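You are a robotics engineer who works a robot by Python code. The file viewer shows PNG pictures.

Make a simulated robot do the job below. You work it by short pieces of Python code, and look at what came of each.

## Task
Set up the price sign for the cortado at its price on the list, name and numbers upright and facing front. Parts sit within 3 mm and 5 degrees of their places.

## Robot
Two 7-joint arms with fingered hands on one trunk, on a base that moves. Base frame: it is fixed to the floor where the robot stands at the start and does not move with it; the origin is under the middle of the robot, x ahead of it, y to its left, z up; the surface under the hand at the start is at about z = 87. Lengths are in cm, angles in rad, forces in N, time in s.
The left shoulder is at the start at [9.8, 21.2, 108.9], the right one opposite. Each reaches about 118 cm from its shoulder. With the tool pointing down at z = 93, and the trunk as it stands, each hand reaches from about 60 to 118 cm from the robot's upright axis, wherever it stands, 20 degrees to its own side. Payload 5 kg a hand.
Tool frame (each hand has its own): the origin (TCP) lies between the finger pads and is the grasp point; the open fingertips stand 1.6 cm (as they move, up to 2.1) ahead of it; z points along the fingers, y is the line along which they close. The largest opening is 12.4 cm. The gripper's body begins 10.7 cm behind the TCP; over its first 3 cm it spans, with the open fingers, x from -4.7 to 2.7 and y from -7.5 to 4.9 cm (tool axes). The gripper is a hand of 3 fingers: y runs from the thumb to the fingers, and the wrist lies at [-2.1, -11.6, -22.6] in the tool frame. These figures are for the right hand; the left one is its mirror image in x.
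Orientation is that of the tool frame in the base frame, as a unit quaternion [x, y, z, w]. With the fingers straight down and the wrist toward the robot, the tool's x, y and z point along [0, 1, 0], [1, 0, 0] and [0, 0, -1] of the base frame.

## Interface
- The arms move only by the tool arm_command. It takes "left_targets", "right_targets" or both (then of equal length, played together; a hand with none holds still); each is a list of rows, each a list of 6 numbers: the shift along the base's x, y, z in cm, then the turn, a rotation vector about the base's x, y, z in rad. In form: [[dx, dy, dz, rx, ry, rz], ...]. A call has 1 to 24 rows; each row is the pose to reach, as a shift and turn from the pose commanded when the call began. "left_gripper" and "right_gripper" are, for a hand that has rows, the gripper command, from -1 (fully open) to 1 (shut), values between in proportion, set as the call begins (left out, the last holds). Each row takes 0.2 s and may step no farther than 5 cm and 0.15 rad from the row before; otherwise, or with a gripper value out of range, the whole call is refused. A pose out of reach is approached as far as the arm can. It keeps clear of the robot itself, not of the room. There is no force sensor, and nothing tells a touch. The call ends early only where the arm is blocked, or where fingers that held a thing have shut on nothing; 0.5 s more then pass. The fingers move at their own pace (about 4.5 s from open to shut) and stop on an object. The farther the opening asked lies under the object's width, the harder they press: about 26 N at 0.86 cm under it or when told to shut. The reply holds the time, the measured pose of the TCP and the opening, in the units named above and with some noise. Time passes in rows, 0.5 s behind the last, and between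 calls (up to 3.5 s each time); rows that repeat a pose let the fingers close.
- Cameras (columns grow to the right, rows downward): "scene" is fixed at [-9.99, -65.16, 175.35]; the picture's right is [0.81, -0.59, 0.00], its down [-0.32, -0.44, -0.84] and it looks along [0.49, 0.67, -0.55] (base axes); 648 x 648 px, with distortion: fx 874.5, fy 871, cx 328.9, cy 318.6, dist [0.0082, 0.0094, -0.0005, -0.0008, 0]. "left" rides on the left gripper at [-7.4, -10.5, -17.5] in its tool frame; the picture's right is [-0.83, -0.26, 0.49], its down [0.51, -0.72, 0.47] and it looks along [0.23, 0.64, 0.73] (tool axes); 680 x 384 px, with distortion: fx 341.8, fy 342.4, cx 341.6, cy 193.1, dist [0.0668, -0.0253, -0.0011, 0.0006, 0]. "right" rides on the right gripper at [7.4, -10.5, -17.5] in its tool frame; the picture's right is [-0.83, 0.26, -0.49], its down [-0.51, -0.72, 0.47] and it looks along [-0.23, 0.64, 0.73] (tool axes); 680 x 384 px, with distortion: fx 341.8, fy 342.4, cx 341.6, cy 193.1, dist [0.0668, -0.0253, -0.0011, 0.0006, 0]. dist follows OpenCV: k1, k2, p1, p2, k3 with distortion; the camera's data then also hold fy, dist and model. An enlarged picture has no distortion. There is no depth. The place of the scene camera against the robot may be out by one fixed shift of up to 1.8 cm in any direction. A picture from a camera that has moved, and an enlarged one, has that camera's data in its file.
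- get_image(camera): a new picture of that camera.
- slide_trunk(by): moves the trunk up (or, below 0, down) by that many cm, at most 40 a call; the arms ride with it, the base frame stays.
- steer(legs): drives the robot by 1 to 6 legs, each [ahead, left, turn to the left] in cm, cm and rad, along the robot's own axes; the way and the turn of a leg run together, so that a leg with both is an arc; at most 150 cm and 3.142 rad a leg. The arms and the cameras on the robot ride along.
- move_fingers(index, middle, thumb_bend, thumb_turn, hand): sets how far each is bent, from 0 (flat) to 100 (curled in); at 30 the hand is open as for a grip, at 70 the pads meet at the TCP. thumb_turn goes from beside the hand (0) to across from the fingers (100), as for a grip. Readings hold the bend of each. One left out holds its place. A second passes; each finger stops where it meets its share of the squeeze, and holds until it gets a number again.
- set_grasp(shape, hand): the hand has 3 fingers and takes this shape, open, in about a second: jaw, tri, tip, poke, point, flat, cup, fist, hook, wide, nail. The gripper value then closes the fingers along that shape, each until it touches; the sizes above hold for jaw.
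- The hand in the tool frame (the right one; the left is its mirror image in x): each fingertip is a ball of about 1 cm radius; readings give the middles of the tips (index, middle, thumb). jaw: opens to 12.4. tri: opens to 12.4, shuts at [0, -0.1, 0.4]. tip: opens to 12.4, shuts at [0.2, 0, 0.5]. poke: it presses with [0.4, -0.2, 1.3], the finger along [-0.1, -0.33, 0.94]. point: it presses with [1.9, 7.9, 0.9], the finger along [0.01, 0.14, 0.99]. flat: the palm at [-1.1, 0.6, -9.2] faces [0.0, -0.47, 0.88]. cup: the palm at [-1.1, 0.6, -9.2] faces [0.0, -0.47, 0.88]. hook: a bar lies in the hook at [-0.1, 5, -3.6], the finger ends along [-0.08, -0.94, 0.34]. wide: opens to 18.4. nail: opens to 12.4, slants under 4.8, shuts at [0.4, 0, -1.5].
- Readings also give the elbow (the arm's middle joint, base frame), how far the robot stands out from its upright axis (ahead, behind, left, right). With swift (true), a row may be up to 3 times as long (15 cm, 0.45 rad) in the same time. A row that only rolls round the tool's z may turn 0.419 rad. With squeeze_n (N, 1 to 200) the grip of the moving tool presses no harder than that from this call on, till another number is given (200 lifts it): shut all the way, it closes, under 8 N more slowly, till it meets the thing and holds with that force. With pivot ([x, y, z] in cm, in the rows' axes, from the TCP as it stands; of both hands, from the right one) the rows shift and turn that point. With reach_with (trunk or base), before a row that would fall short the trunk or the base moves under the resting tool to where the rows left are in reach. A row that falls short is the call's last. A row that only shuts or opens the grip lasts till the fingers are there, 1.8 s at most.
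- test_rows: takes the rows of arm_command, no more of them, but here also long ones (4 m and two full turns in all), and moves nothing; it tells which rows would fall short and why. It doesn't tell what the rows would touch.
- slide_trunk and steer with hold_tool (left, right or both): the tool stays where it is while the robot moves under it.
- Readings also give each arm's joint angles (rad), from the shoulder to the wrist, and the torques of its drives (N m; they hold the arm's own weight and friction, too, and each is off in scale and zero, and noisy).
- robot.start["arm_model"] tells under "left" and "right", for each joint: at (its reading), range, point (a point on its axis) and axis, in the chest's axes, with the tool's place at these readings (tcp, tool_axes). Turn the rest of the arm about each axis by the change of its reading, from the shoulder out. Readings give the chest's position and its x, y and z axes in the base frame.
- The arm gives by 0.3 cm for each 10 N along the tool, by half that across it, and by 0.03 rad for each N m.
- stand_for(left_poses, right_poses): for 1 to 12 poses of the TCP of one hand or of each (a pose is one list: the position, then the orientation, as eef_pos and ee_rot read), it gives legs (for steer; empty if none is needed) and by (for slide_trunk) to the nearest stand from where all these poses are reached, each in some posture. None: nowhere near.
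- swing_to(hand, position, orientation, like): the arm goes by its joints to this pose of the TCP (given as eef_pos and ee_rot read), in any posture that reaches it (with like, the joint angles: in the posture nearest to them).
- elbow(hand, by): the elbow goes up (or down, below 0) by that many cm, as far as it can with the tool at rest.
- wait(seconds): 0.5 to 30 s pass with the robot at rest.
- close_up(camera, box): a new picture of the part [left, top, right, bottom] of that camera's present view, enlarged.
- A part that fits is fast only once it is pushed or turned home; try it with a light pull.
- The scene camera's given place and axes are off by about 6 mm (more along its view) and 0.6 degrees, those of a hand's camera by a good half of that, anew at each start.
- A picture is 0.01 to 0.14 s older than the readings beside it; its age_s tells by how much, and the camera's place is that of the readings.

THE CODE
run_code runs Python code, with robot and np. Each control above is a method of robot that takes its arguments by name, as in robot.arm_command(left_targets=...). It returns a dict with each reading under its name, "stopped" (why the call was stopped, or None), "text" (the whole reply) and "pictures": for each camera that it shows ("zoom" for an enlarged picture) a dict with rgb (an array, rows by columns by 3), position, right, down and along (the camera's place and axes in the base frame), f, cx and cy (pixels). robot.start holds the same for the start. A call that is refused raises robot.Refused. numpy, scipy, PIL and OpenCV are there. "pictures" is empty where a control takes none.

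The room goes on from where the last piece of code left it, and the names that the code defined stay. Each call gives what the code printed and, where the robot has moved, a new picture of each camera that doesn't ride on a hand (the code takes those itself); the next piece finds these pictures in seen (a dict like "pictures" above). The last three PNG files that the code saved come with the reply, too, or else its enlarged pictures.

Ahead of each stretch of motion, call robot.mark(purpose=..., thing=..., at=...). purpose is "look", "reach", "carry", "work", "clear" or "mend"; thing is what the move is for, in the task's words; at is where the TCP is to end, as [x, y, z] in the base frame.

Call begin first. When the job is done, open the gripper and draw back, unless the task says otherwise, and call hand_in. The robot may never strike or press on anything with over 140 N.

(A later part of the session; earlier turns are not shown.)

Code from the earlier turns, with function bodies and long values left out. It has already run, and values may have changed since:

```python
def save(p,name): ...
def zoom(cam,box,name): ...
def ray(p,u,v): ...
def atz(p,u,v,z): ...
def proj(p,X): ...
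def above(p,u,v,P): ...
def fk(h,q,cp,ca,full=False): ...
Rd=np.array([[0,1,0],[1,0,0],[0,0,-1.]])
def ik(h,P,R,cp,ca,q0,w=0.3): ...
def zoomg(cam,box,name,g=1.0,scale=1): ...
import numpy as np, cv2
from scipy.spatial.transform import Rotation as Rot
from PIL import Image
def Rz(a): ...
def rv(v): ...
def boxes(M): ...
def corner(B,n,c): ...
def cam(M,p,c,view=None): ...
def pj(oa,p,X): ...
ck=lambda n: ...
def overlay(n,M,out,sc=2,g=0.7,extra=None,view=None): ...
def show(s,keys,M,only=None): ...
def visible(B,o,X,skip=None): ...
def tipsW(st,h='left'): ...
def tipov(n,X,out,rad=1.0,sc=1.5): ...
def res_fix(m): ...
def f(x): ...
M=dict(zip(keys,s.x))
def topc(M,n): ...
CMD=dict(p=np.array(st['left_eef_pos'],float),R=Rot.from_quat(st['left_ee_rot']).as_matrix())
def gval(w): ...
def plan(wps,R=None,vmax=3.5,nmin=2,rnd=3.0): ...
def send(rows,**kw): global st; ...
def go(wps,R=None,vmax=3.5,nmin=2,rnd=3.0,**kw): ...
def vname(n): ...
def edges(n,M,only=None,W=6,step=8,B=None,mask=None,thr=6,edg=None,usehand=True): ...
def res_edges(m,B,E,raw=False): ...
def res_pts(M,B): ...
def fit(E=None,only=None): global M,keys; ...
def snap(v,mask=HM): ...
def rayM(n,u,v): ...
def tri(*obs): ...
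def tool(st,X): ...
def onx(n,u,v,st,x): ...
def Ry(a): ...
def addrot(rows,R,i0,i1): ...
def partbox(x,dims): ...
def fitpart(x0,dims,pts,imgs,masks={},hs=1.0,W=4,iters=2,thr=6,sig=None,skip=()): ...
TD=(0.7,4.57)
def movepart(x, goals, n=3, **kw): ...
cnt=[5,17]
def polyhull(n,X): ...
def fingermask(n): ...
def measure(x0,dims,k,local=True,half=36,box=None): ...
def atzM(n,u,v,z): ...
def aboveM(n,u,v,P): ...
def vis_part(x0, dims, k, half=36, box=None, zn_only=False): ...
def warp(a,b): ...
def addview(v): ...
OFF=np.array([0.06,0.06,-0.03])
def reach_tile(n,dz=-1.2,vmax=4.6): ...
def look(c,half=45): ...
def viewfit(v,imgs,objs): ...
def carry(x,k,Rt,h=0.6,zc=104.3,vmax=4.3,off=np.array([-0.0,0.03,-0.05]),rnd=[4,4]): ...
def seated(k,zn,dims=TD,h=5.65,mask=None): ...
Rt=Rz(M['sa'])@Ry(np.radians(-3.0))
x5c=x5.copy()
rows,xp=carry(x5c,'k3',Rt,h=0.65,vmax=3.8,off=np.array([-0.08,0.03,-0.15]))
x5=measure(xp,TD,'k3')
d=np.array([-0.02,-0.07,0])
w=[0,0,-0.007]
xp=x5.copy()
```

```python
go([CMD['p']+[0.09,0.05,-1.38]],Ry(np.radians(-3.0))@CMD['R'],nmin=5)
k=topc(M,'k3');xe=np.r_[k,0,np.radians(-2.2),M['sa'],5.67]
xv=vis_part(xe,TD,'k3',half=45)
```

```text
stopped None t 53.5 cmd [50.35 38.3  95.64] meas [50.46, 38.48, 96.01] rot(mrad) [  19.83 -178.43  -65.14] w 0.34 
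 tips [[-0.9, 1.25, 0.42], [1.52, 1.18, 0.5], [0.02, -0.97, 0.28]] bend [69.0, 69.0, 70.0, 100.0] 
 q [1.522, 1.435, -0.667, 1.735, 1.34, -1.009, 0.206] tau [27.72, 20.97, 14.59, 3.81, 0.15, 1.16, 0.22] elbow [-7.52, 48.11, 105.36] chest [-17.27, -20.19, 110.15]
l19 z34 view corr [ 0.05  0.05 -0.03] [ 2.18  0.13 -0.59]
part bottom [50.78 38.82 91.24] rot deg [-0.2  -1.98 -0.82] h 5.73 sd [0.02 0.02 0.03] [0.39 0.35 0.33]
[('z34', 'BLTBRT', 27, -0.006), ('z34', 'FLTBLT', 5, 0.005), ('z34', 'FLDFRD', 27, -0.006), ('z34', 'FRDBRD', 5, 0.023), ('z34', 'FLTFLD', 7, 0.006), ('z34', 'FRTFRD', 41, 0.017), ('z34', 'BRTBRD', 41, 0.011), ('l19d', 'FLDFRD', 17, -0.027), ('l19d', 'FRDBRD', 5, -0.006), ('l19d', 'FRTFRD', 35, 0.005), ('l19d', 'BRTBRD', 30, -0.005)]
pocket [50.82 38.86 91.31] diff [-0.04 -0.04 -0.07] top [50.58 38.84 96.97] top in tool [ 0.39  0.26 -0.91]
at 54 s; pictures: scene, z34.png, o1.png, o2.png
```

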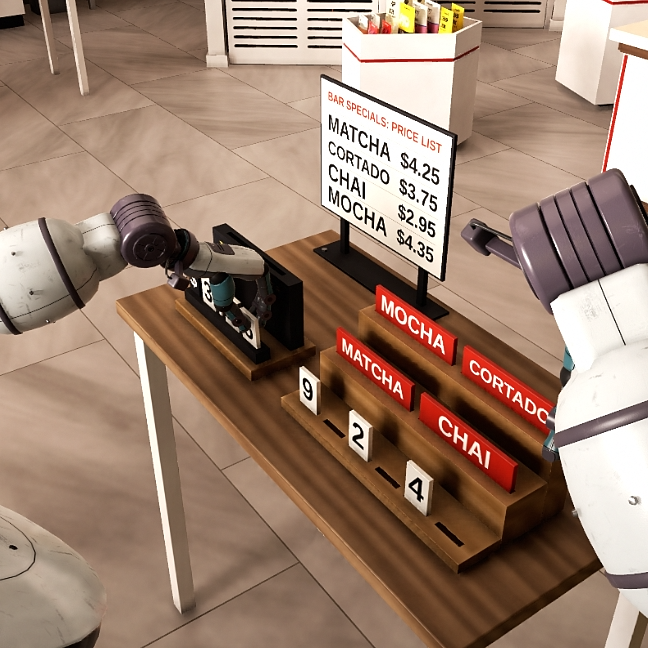

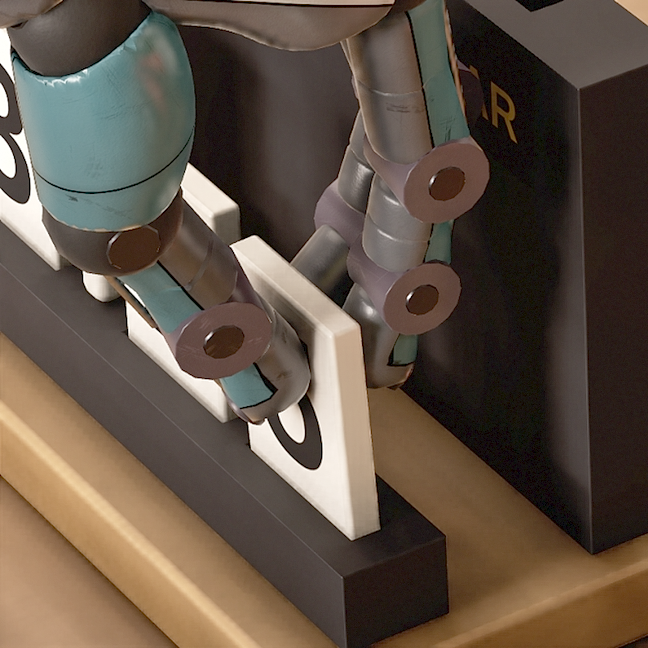

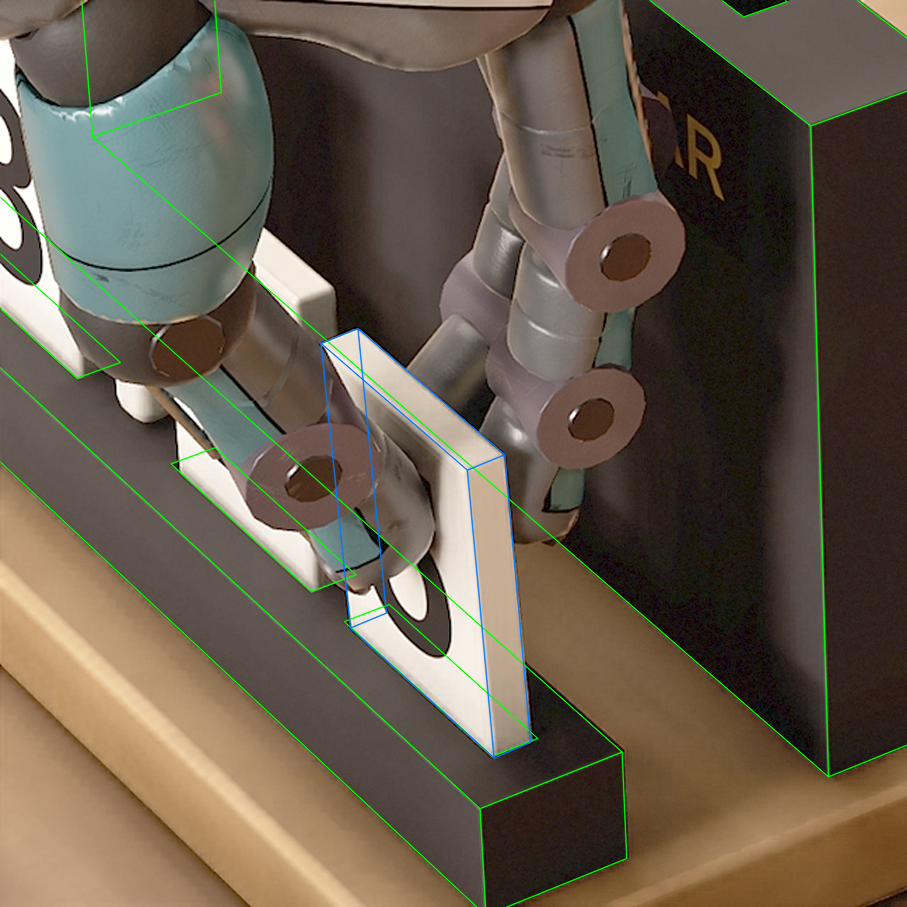

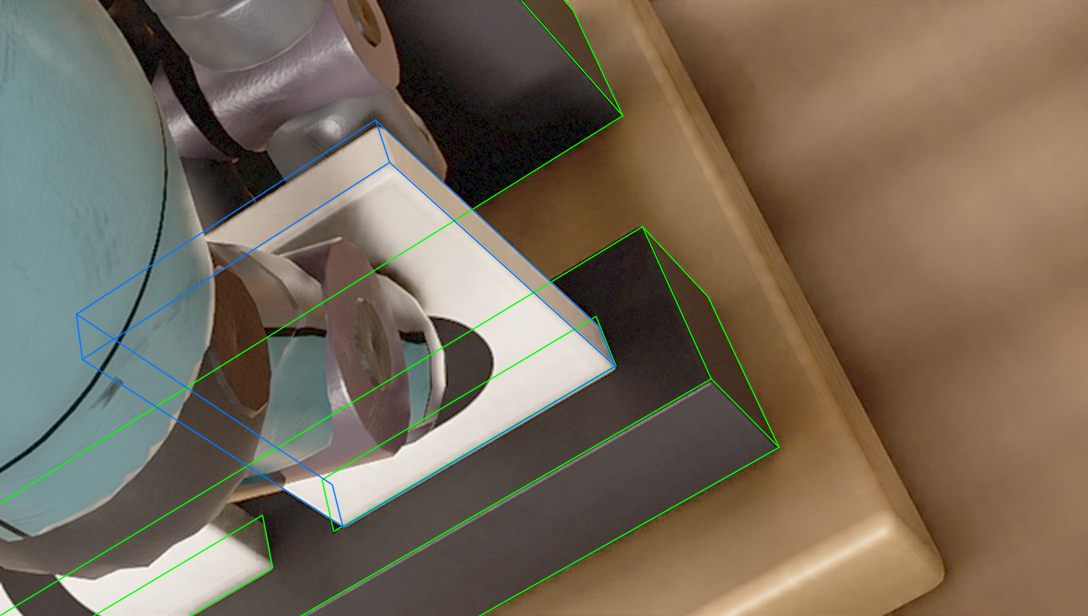

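```python
robot.mark(purpose='clear',thing='number tile 5',at=[50.3,37.8,101.2])
st=robot.move_fingers(index=65,middle=65.5,thumb_bend=63,hand='left');print(st['left_fingertips'],st['left_bend'],st['left_eef_pos'],st['stopped'])
go([CMD['p']+[0,0,3.5],[50.3,37.8,101.2]],vmax=2.2)
zoomg('scene',[185,255,297,367],'z35',.55);cnt[1]=36
b=seated('k3','z35',mask=fingermask('z35'))
assert abs(b[2]+b[6]-96.97)<.2
Rg=Rz(-0.052)@Ry(np.radians(-2.8))@Rd
g=topc(M,'cort')+[0.03,-0.05,-1.0]-OFF
robot.mark(purpose='reach',thing='cortado name plate',at=g.tolist())
rows=plan([[52.5,32,110],[g[0]-.1,g[1],111.5],g+[0,0,4],g],None,vmax=4.3,rnd=[7,6,.5]);rows=addrot(rows,Rg,1,len(rows)-6)
print(robot.test_rows(left_targets=rows.tolist())['text']);print(rows[:7,:3]+CMD['p'],rows[-7:,:3]-rows[-1,:3])
send(rows,left_gripper=gval(2.5))
v,zn=look(CMD['p'],65)
```

```text
[[-0.89, 1.74, 0.33], [1.65, 1.57, 0.65], [0.32, -2.13, 0.29]] [66.0, 66.0, 64.0, 100.0] [50.57, 38.27, 95.51] None
stopped None t 56.4 cmd [ 50.3  37.8 101.2] meas [50.34, 37.87, 101.25] rot(mrad) [  19.83 -175.61  -67.98] w 2.5 
 tips [[-0.8, 1.67, 0.45], [1.61, 1.86, 0.51], [0.39, -2.14, 0.22]] bend [64.0, 64.0, 64.0, 100.0] 
 q [1.628, 1.407, -0.653, 1.726, 1.351, -1.127, 0.199] tau [32.62, 21.01, 16.93, 3.74, -0.1, 1.51, 0.15] elbow [-6.09, 47.89, 105.9] chest [-17.22, -20.16, 110.07]
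part bottom [50.84 38.83 91.28] rot deg [ 0.1   0.57 -0.6 ] h 5.70 sd [0.03 0.04 0.03] [0.35 0.4  0.32]
[('z35', 'FLTFRT', 22, 0.035), ('z35', 'BLTBRT', 22, -0.007), ('z35', 'FLTBLT', 4, -0.0), ('z35', 'FRTBRT', 4, -0.004), ('z35', 'FLDFRD', 22, -0.081), ('z35', 'FRDBRD', 4, 0.003), ('z35', 'FLTFLD', 33, -0.0), ('z35', 'FRTFRD', 33, 0.007), ('z35', 'BRTBRD', 33, 0.0)]
k3 top [50.89 38.82 96.99]
every row is in reach
left fingertips at the last pose, as now bent (base frame): [[66.8, -5.3, 102.8], [67.1, -2.9, 102.8], [63.1, -3.9, 102.8]]
[[ 50.38  37.58 101.53]
 [ 50.62  36.96 102.47]
 [ 50.99  35.99 103.95]
 [ 51.51  34.6  105.83]
 [ 52.24  32.59 107.76]
 [ 53.22  29.85 109.34]
 [ 54.38  26.52 110.18]] [[-1.7   4.67  8.1 ]
 [-0.63  1.57  7.76]
 [-0.04  0.    5.76]
 [ 0.    0.    3.36]
 [ 0.    0.    1.55]
 [ 0.    0.    0.4 ]
 [ 0.    0.    0.  ]]
stopped None t 60.8 cmd [ 65.09  -4.44 103.19] meas [65.11, -4.32, 103.2] rot(mrad) [ -2.83 -50.93 -52.35] w 2.45 
 tips [[-0.76, 2.19, 0.5], [1.52, 2.21, 0.48], [-0.02, -2.32, 0.29]] bend [62.0, 62.0, 62.0, 100.0] 
 q [2.005, 0.588, -0.916, 1.571, 0.894, -1.59, 0.681] tau [62.17, 3.03, 14.63, 6.21, -0.87, 1.15, 0.14] elbow [25.33, 25.46, 103.16] chest [-17.23, -20.17, 110.06]
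l20 z36
at 61 s; pictures: scene, z35.png, l20d.png, z36.png
```

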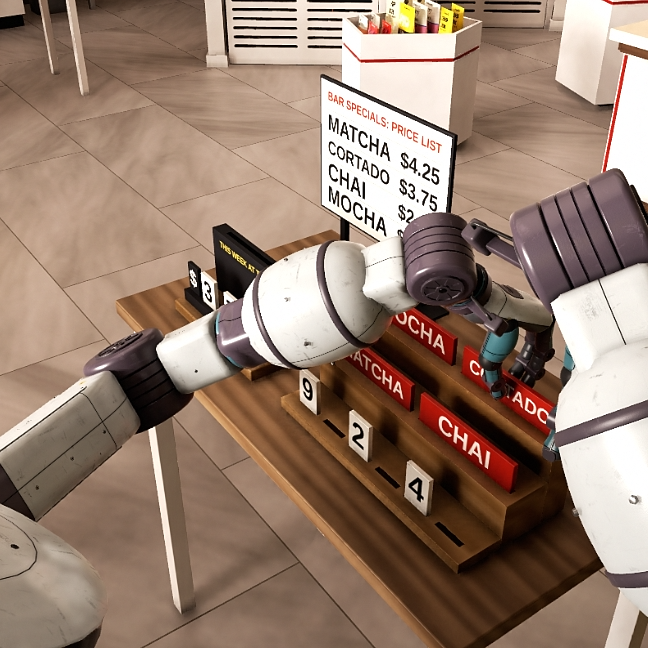

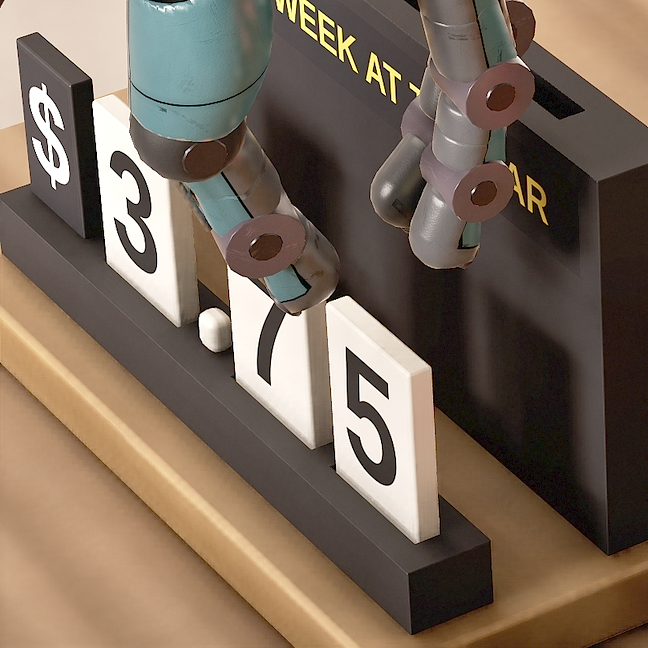

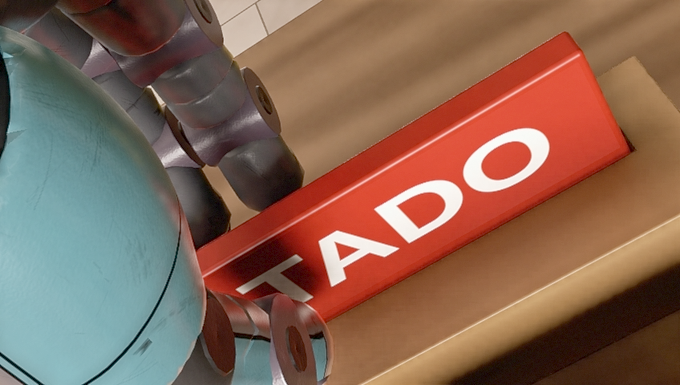

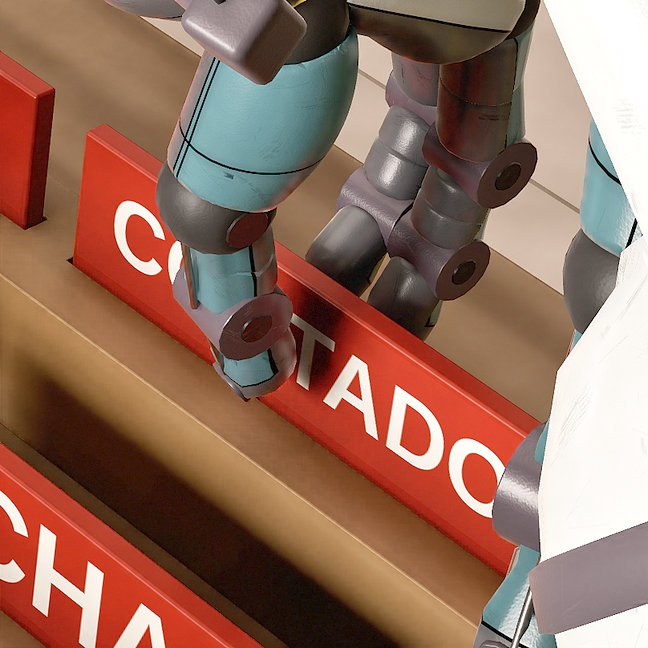

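```python
send([[0]*6],left_gripper=1,squeeze_n=24)
robot.mark(purpose='carry',thing='cortado name plate',at=(topc(M,'kn')+[0,0,3]).tolist())
go([CMD['p']+[0,0,2.4]],nmin=6)
vb,zb=look(CMD['p']-[0,0,1.5],65)
GONE=['3','7','5','cort']
zoomg('left',[160,110,560,384],vb+'c',.6,1.5)
```

```text
stopped None t 62.5 cmd [ 65.09  -4.44 103.19] meas [65.2, -4.22, 103.23] rot(mrad) [  0.   -53.73 -45.24] w 0.0 
 tips [[-1.88, 0.73, 0.62], [1.49, 0.74, 0.4], [-0.34, -1.53, 0.47]] bend [67.0, 71.0, 68.0, 100.0] 
 q [2.007, 0.59, -0.916, 1.571, 0.89, -1.592, 0.684] tau [60.34, -0.84, 13.69, 9.25, 0.6, 1.33, -0.03] elbow [25.13, 25.37, 102.92] chest [-17.22, -20.13, 110.06]
stopped None t 64.2 cmd [ 65.09  -4.44 105.59] meas [65.12, -4.27, 105.61] rot(mrad) [ -1.41 -49.48 -50.9 ] w 0.0 
 tips [[-0.25, 0.85, 0.55], [1.63, 0.86, 0.37], [0.2, -1.39, 0.34]] bend [69.0, 70.0, 68.0, 100.0] 
 q [2.037, 0.576, -0.904, 1.552, 0.906, -1.616, 0.667] tau [62.77, 1.89, 14.73, 6.44, -0.86, 1.27, 0.12] elbow [25.56, 24.94, 104.21] chest [-17.23, -20.17, 110.06]
l21 z37
at 64 s; pictures: scene, l21d.png, z37.png, l21c.png
```

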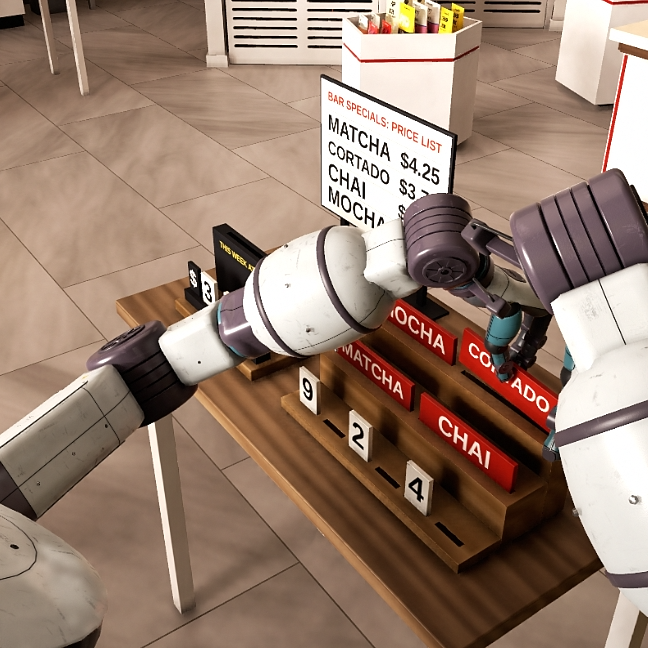

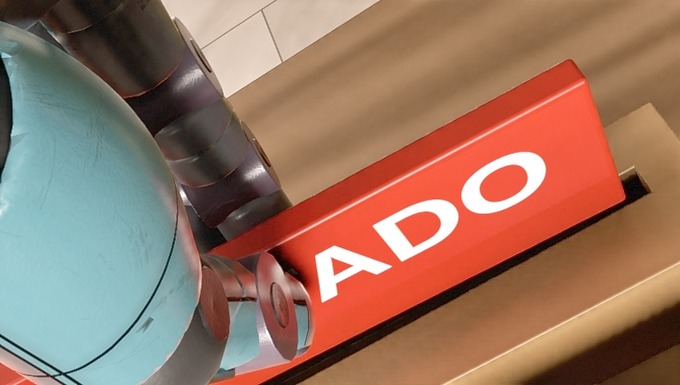

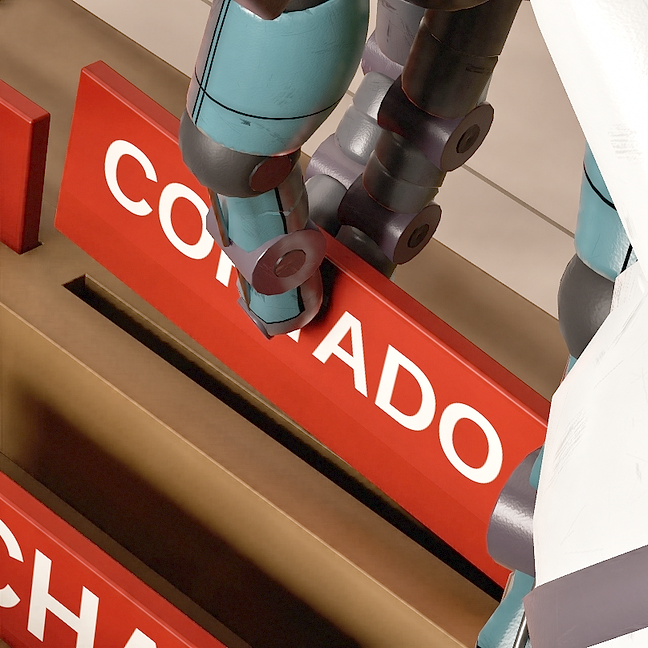

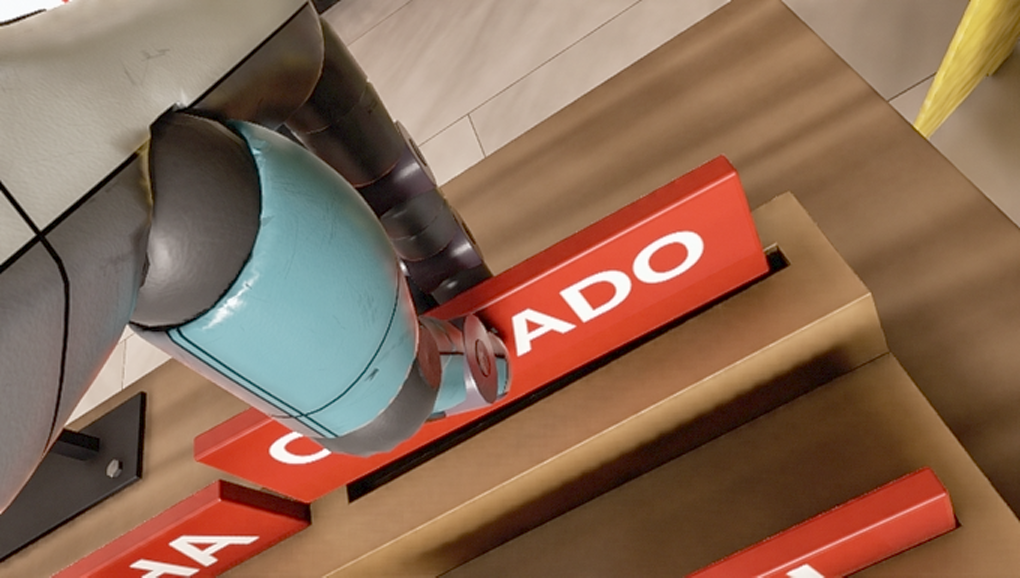

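```python
vc,zc=look(CMD['p']-[0,0,1.5],65)
zoomg('left',[160,110,560,384],vc+'c',.6,1.5)
Image.fromarray(np.vstack([warp(vb+'d',vb+'d'),warp(vc+'d',vb+'d')])).save('cmp.png')
viewfit(vc,[vc+'c',vc+'d'],['t2','t3','chai','mocha'])
PD=(0.7,M['pl']);print(M['pl'],M['nl'],M['no'],M['pt'])
t=topc(M,'cort')
xn=fitpart([t[0],t[1],t[2]-5.6+2.4,0,0,M['ra'],5.6],PD,[(zc,'FLD',55,228),(zc,'FLT',82,68),(zc,'BLT',101,60),(vc+'d','FRD',627,200),(vc+'d','BRT',571,58),(vc+'c','FLD',308/1.5,503/1.5),(vc+'c','BLT',195/1.5,437/1.5)],[zc,vc+'d',vc+'c'],masks={zc:fingermask(zc)+[[(480,440),(545,380),(648,380),(648,648),(470,648)]]},W=7,iters=3,sig=[.5,.5,.5,.1,.1,.1,.5])
print(tool(st,xn[:3]),np.degrees(Rot.from_matrix(rv(xn[3:6])@(CMD['R']@Rd.T).T).as_rotvec()))
ex={'P':partbox(xn,PD)};overlay(zc,M,'o1.png',sc=1.4,extra=ex);overlay(vc+'c',M,'o2.png',extra=ex,view=vc,sc=1.8)
```

```text
l22 z38
l22 view corr [-0.11  0.02  0.18] [ 1.17 -1.21  0.7 ]
17.951369900576854 17.994778627138068 0.8413688236386636 0.6988645318100026
part bottom [ 64.97  -3.76 100.74] rot deg [ 4.37  0.02 -0.65] h 5.74 sd [0.03 0.01 0.05] [0.23 0.38 0.16]
[('z38', 'FLTFRT', 68, -0.071), ('z38', 'BLTBRT', 75, 0.015), ('z38', 'FLTBLT', 4, -0.012), ('z38', 'FLDFRD', 110, 0.007), ('z38', 'FLTFLD', 32, 0.007), ('l22d', 'FLTFRT', 65, -0.017), ('l22d', 'BLTBRT', 54, -0.0), ('l22d', 'FRTBRT', 5, -0.006), ('l22d', 'FLDFRD', 59, -0.007), ('l22d', 'FRTFRD', 25, -0.001), ('l22c', 'FLTFRT', 44, 0.02), ('l22c', 'BLTBRT', 37, 0.01), ('l22c', 'FLTBLT', 2, 0.066), ('l22c', 'FRTBRT', 2, 0.004), ('l22c', 'FLDFRD', 38, -0.0), ('l22c', 'FLTFLD', 16, -0.067), ('l22c', 'FRTFRD', 14, -0.011)]
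[ 0.5  -0.41  4.85] [4.46 2.7  2.44]
at 64 s; pictures: cmp.png, o1.png, o2.png
```

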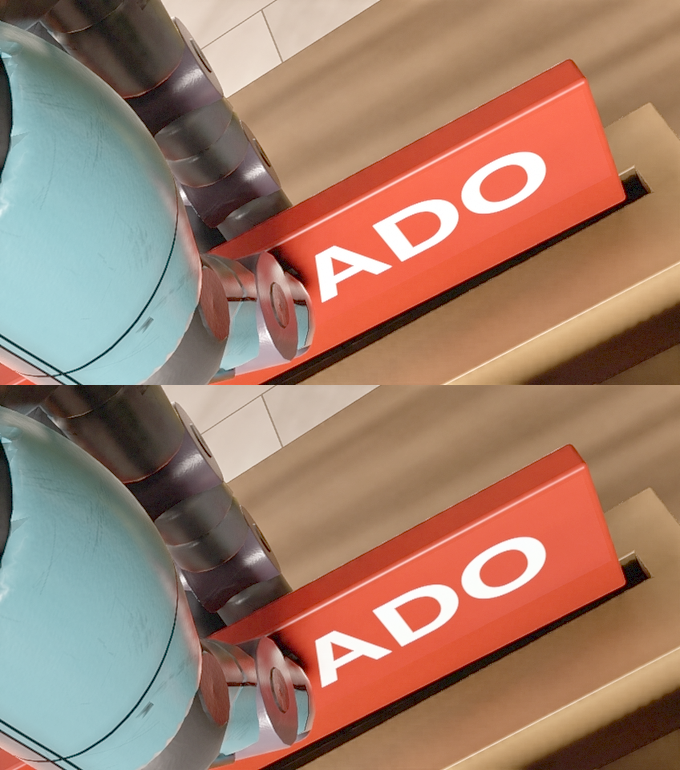

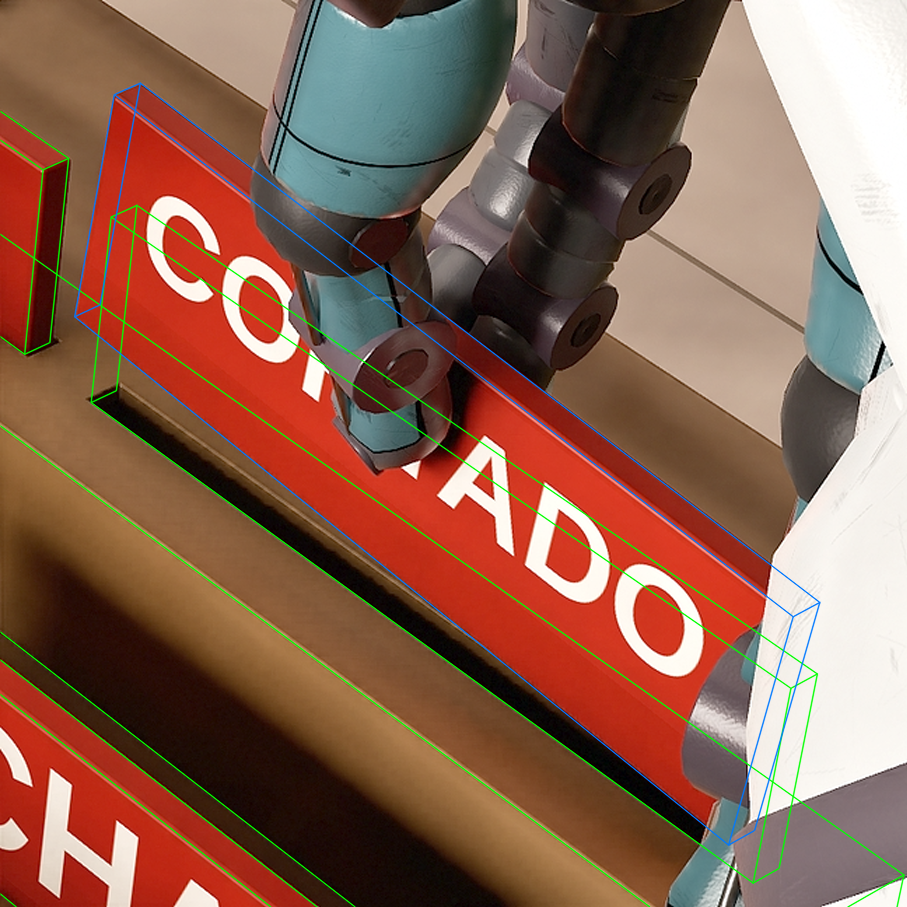

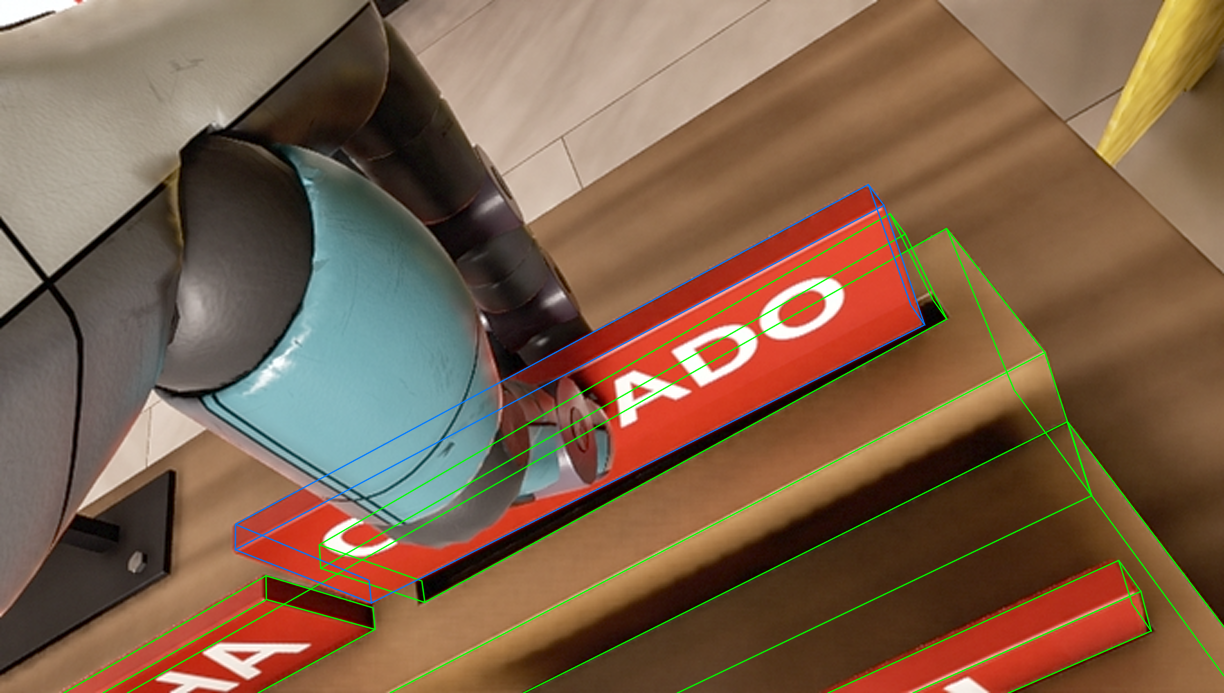

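```python
def Rx(a): return rv([a,0,0])
Rt=Rz(M['sa'])@Rx(np.radians(2.3))
Rm=Rot.from_quat(st['left_ee_rot']).as_matrix();D=Rt@rv(xn[3:6]).T
bt=topc(M,'kn')+[0,0.25,1.3]
p=bt+D@(np.array(st['left_eef_pos'])-xn[:3])-[-.05,.08,-.12];p0=CMD['p'].copy()
rows=plan([[p0[0]-2.5,p0[1]-.2,111.3],[p[0]+.3,p[1]-20,111],[p[0],p[1],110.8],p],None,vmax=4.0,rnd=[2.5,6,2.5]);rows=addrot(rows,D@Rm,3,len(rows)-5)
print(len(rows),rows[:7,:3],rows[-6:,:3]-rows[-1,:3]);tr=robot.test_rows(left_targets=rows.tolist())['text'];print(tr)
assert tr.startswith('every row')
send(rows);xp=np.r_[bt,Rot.from_matrix(Rt).as_rotvec(),xn[6]]
```

```text
23 [[-0.13 -0.01  0.3 ]
 [-0.51 -0.04  1.16]
 [-1.11 -0.09  2.54]
 [-1.93 -0.01  4.35]
 [-2.74  1.69  5.65]
 [-3.15  4.48  5.67]
 [-3.58  7.59  5.64]] [[ 0.08 -5.54  2.66]
 [ 0.05 -3.1   2.64]
 [ 0.02 -1.14  2.35]
 [ 0.   -0.18  1.25]
 [ 0.   -0.01  0.33]
 [ 0.    0.    0.  ]]
every row is in reach
left fingertips at the last pose, as now bent (base frame): [[58.7, 47.2, 107.8], [58.8, 49.1, 107.8], [56.5, 47.9, 107.8]]
stopped None t 69.1 cmd [ 57.84  47.56 108.19] meas [57.92, 47.59, 108.33] rot(mrad) [-35.37 -46.68 -55.17] w 0.0 
 tips [[-0.4, 0.84, 0.52], [1.49, 0.78, 0.43], [0.2, -1.39, 0.34]] bend [69.0, 70.0, 68.0, 100.0] 
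 q [1.993, 1.075, -0.649, 1.121, 1.253, -1.489, -0.155] tau [47.25, 8.81, 12.37, 10.19, 0.48, 1.48, 0.21] elbow [8.94, 42.32, 106.74] chest [-17.11, -20.12, 110.17]
at 69 s; pictures: scene
```

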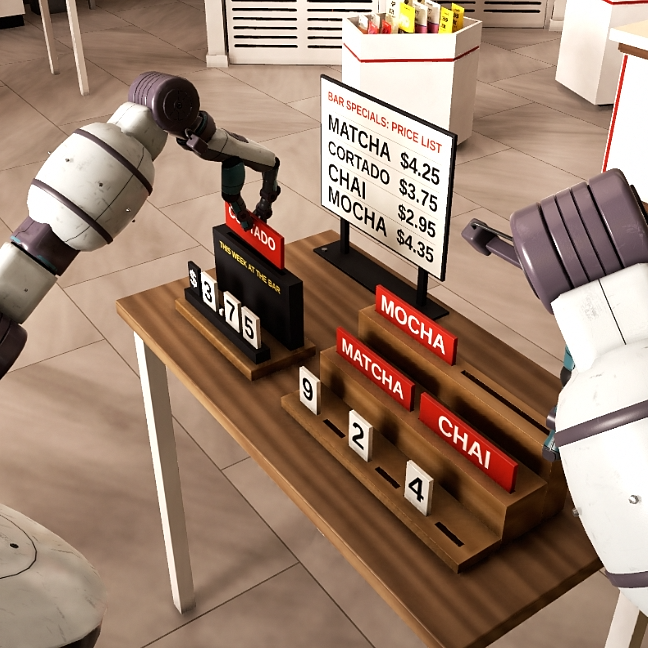

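```python
def shots():
    v='l%d'%cnt[0];cnt[0]+=1;zs=['z%d'%(cnt[1]+i) for i in range(3)];cnt[1]+=3
    snap(v);addview(v);zoomg('left',[300,100,680,384],v+'b',.55);zoomg('left',[200,150,560,384],v+'c',.55);zoomg('left',[390,165,510,265],v+'d',.55);zoomg('left',[210,300,340,384],v+'e',.55)
    zoomg('scene',[195,175,315,295],zs[0],.55);zoomg('scene',[205,180,275,250],zs[1],.55);zoomg('scene',[245,220,315,290],zs[2],.55)
    viewfit(v,[v+'b',v+'c',v+'d',v+'e'],['wall','kn','t2','t3','mocha','matcha'])
    return v,zs
v,zs=shots();print(v,zs)
ex={'P':partbox(xp,PD)};overlay(zs[0],M,'o1.png',sc=1.5,extra=ex,g=.5);overlay(v+'c',M,'o2.png',extra=ex,view=v,sc=2,g=.5)
```

```text
l23 view corr [ 0.05  0.15 -0.1 ] [-1.23  2.05 -1.2 ]
l23 ['z39', 'z40', 'z41']
at 69 s; pictures: z41.png, o1.png, o2.png
```

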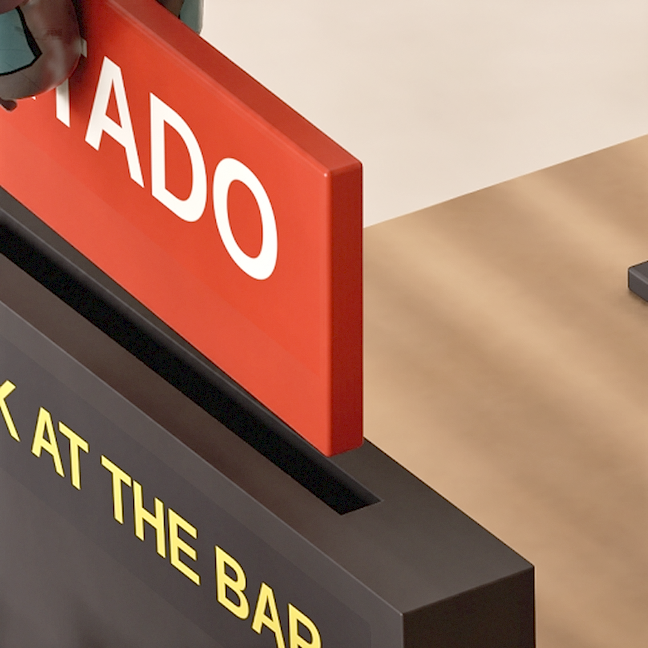

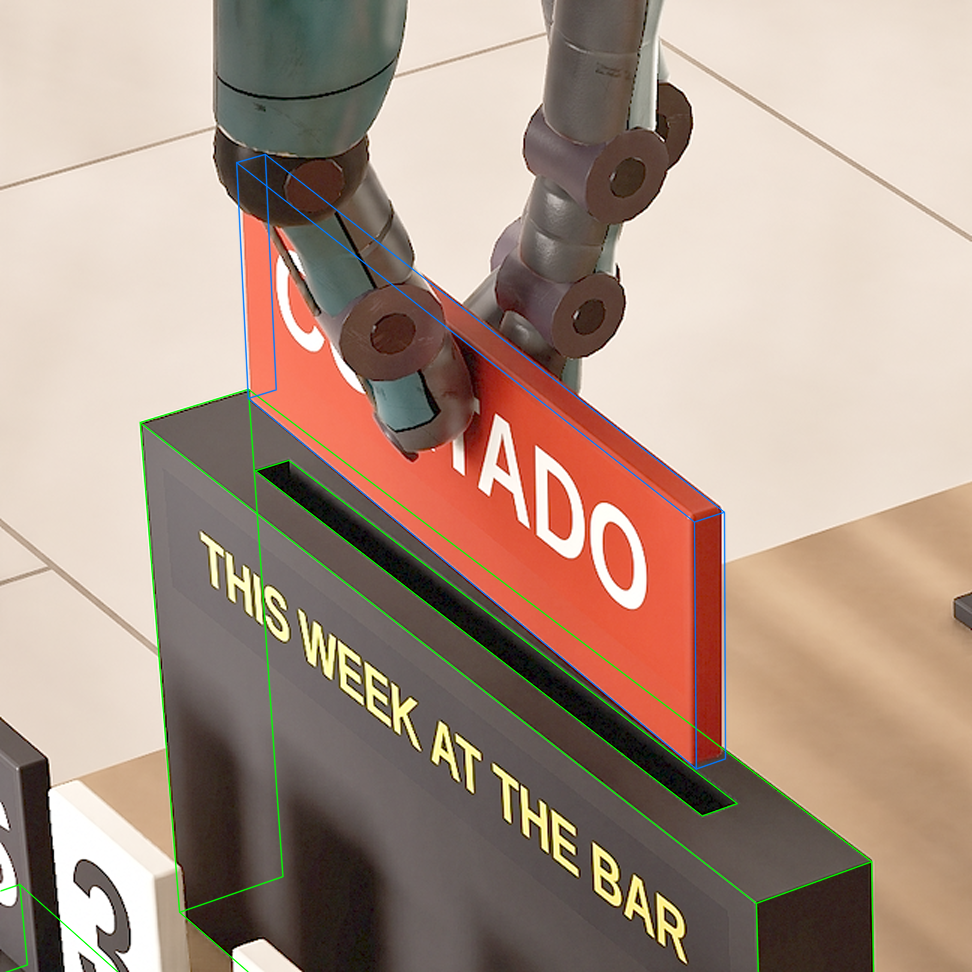

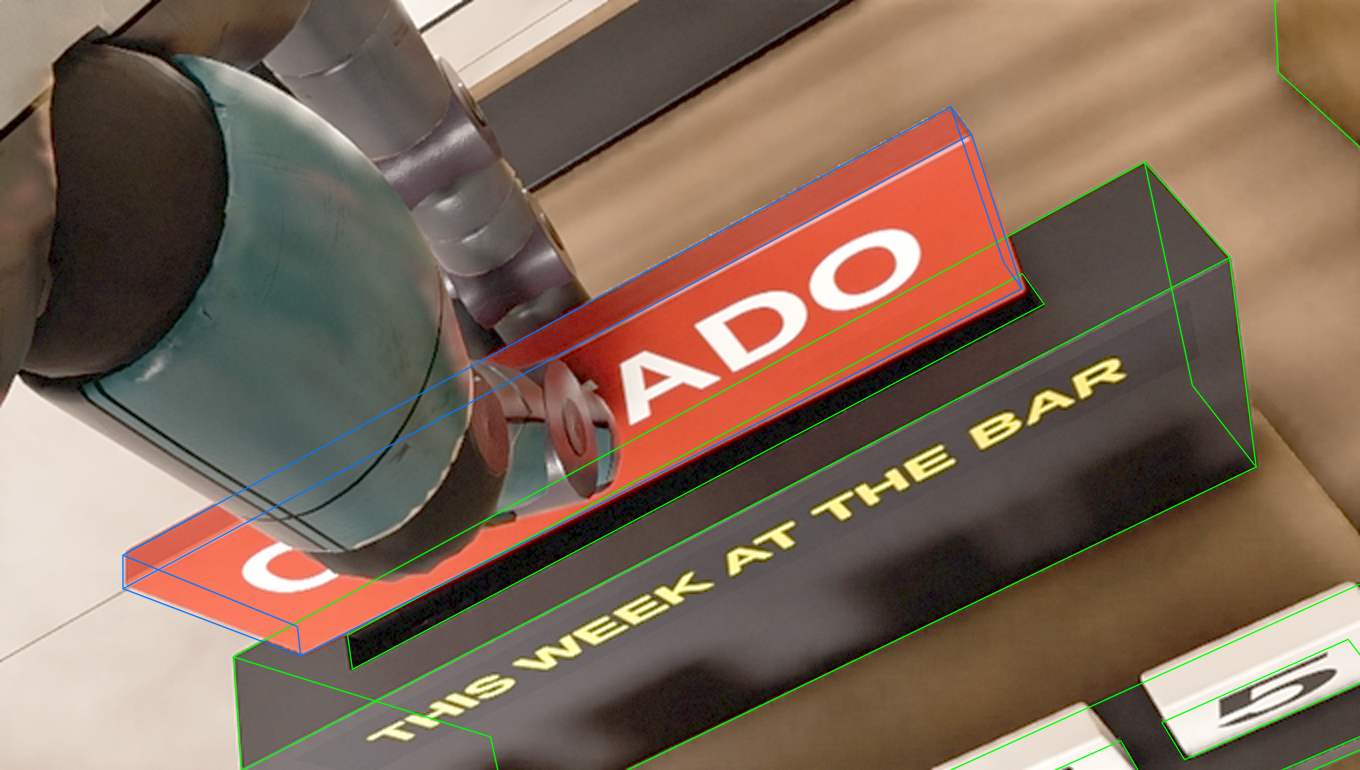

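```python
def plate_mask(n,x,grow=.15):
    (R,t),lo,hi=partbox(x,PD);lo=np.array(lo)-grow;hi=np.array(hi)+grow
    return [polyhull(n,np.array([R@[a,b,c]+t for a in(lo[0],hi[0]) for b in(lo[1],hi[1]) for c in(lo[2],hi[2])]))]
Ek=sum([edges(n,M,['kn','wall'],W=7,thr=2,mask=plate_mask(n,xp)) for n in zs+[v+'c',v+'d',v+'e']],[])
print([(e[0],e[1],e[2]+e[3],len(a),round(float(np.median(a)),3)) for e,a in zip(Ek,res_edges(M,boxes(M),Ek,True)) if e[1]=='kn'])
def rel(x):
    B={'P':partbox(x,PD)};o=topc(M,'kn')
    for s_ in 'RL':
        c=(corner(B,'P','F'+s_+'D')+corner(B,'P','B'+s_+'D'))/2;print(s_,'corner vs slot end',((c-o)@Rz(M['sa'])-[0,(1 if s_=='L' else -1)*PD[1]/2,0]).round(3).tolist())
def fitplate(xp,v,zs,skipD=False):
    ims=zs+[v+'c',v+'d',v+'e'];sk=[(n,a,b) for n in ims for a,b in[('FLT','FRT')]+([('FLD','FRD'),('FRD','BRD')] if skipD else [])]+[(n,'FRT','BRT') for n in zs]
    x=fitpart(xp,PD,[],ims,masks={n:fingermask(n) for n in zs},W=12,iters=3,skip=sk,sig=[.3,.3,.3,.03,.03,.03,.005 if skipD else .05],thr=8);rel(x);return x
xn=fitplate(xp,v,zs)
ex={'P':partbox(xn,PD)};overlay(zs[2],M,'o1.png',sc=1.4,extra=ex,g=.5);overlay(v+'d',M,'o2.png',extra=ex,view=v,sc=1.6,g=.5);overlay(v+'e',M,'o3.png',extra=ex,view=v,sc=1.6,g=.5)
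```

```text
[('z39', 'kn', 'FLTFRT', 47, -0.008), ('z39', 'kn', 'BLTBRT', 30, -0.008), ('z39', 'kn', 'FLTBLT', 2, 0.016), ('z39', 'kn', 'FRTBRT', 3, 0.0), ('z40', 'kn', 'FLTFRT', 31, -0.009), ('z40', 'kn', 'BLTBRT', 34, -0.005), ('z40', 'kn', 'FLTBLT', 5, 0.005), ('z41', 'kn', 'FLTFRT', 50, -0.005), ('z41', 'kn', 'BLTBRT', 27, 0.0), ('z41', 'kn', 'FRTBRT', 5, 0.004), ('l23c', 'kn', 'FLTFRT', 32, -0.032), ('l23d', 'kn', 'FLTFRT', 19, -0.051), ('l23d', 'kn', 'FRTBRT', 3, -0.032), ('l23e', 'kn', 'FLTFRT', 17, -0.026), ('l23e', 'kn', 'FLTBLT', 5, 0.052)]
part bottom [ 57.59  47.92 103.24] rot deg [ 1.66  0.84 -1.33] h 5.70 sd [0.01 0.01 0.01] [0.08 0.19 0.04]
[('z39', 'BLTBRT', 48, 0.008), ('z39', 'FLDFRD', 76, 0.008), ('z39', 'FRDBRD', 4, 0.008), ('z39', 'FLTFLD', 9, 0.0), ('z39', 'FRTFRD', 33, 0.015), ('z39', 'BRTBRD', 33, -0.0), ('z40', 'BLTBRT', 62, 0.018), ('z40', 'FLDFRD', 75, 0.009), ('z40', 'FLTFLD', 16, 0.005), ('z41', 'BLTBRT', 48, 0.005), ('z41', 'FLDFRD', 81, 0.0), ('z41', 'FRDBRD', 7, 0.005), ('z41', 'FRTFRD', 56, 0.026), ('z41', 'BRTBRD', 56, -0.0), ('l23c', 'BLTBRT', 43, -0.036), ('l23c', 'FLTBLT', 3, 0.0), ('l23c', 'FRTBRT', 3, 0.017), ('l23c', 'FLDFRD', 46, -0.041), ('l23c', 'FLTFLD', 19, -0.0), ('l23c', 'FRTFRD', 16, -0.0), ('l23d', 'BLTBRT', 77, -0.042), ('l23d', 'FRTBRT', 7, 0.008), ('l23d', 'FLDFRD', 40, -0.044), ('l23d', 'FRTFRD', 38, 0.008), ('l23e', 'BLTBRT', 19, -0.004), ('l23e', 'FLTBLT', 9, -0.003), ('l23e', 'FLDFRD', 18, -0.012), ('l23e', 'FLTFLD', 53, -0.004)]
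R corner vs slot end [-0.141, 0.202, 1.093]
L corner vs slot end [0.022, 0.194, 1.611]
at 69 s; pictures: o1.png, o2.png, o3.png
```

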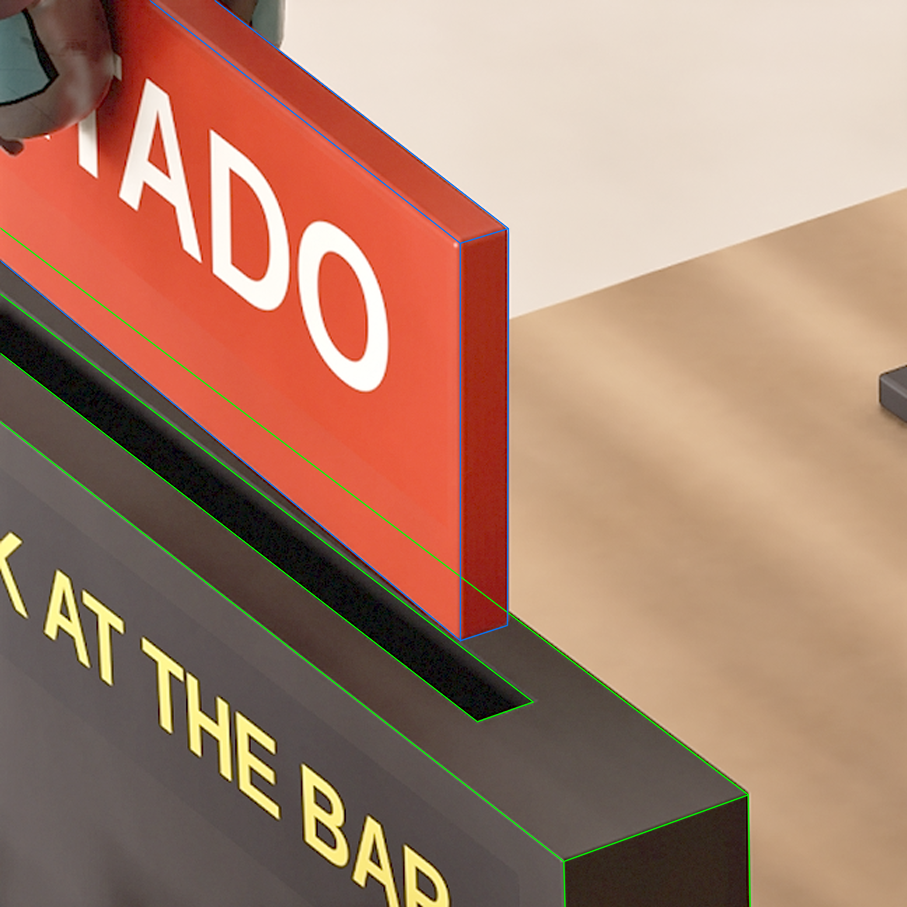

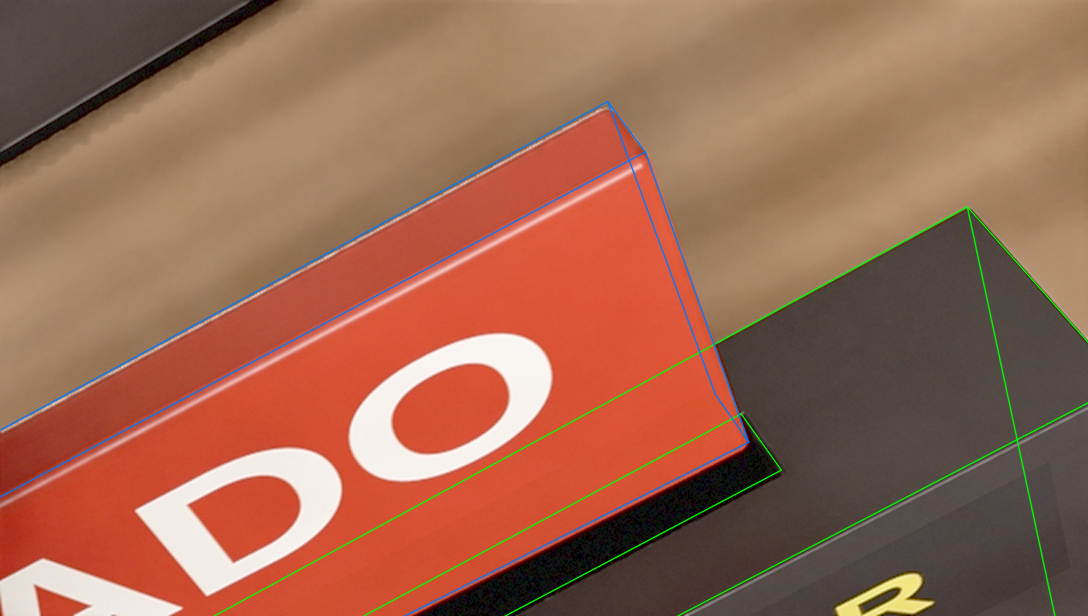

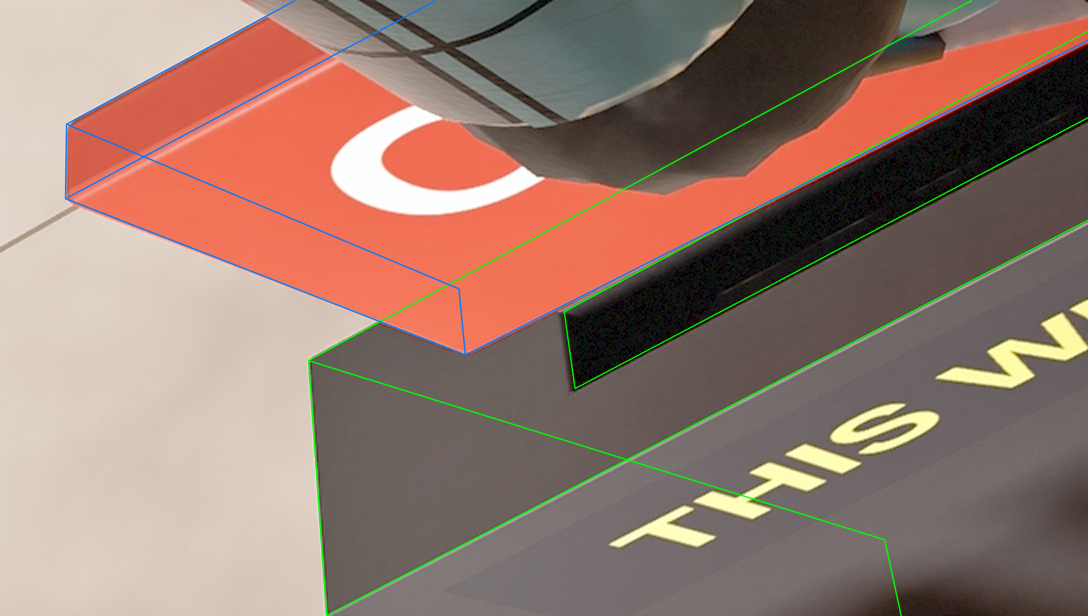

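```python
k=topc(M,'kn');Rt=Rz(M['sa'])@Rx(np.radians(2.0))@Ry(np.radians(0.5))
robot.mark(purpose='work',thing='cortado name plate',at=(CMD['p']+[0,-.1,-2.8]).tolist())
xp=movepart(xn,[(k+[0,.1,.55],Rt),(k+[0,.1,.06],Rt)],[3,3])
```

```text
stopped None t 70.6 cmd [ 57.87  47.44 106.9 ] meas [57.82, 47.51, 106.83] rot(mrad) [-32.54 -58.   -46.68] w 0.0 
 tips [[-0.4, 0.84, 0.52], [1.49, 0.78, 0.43], [0.2, -1.39, 0.34]] bend [69.0, 70.0, 68.0, 100.0] 
 q [1.95, 1.093, -0.639, 1.155, 1.26, -1.456, -0.134] tau [47.77, 10.01, 12.31, 10.16, 0.5, 1.47, 0.14] elbow [8.02, 42.4, 105.9] chest [-17.1, -20.12, 110.16]
at 71 s; pictures: scene
```

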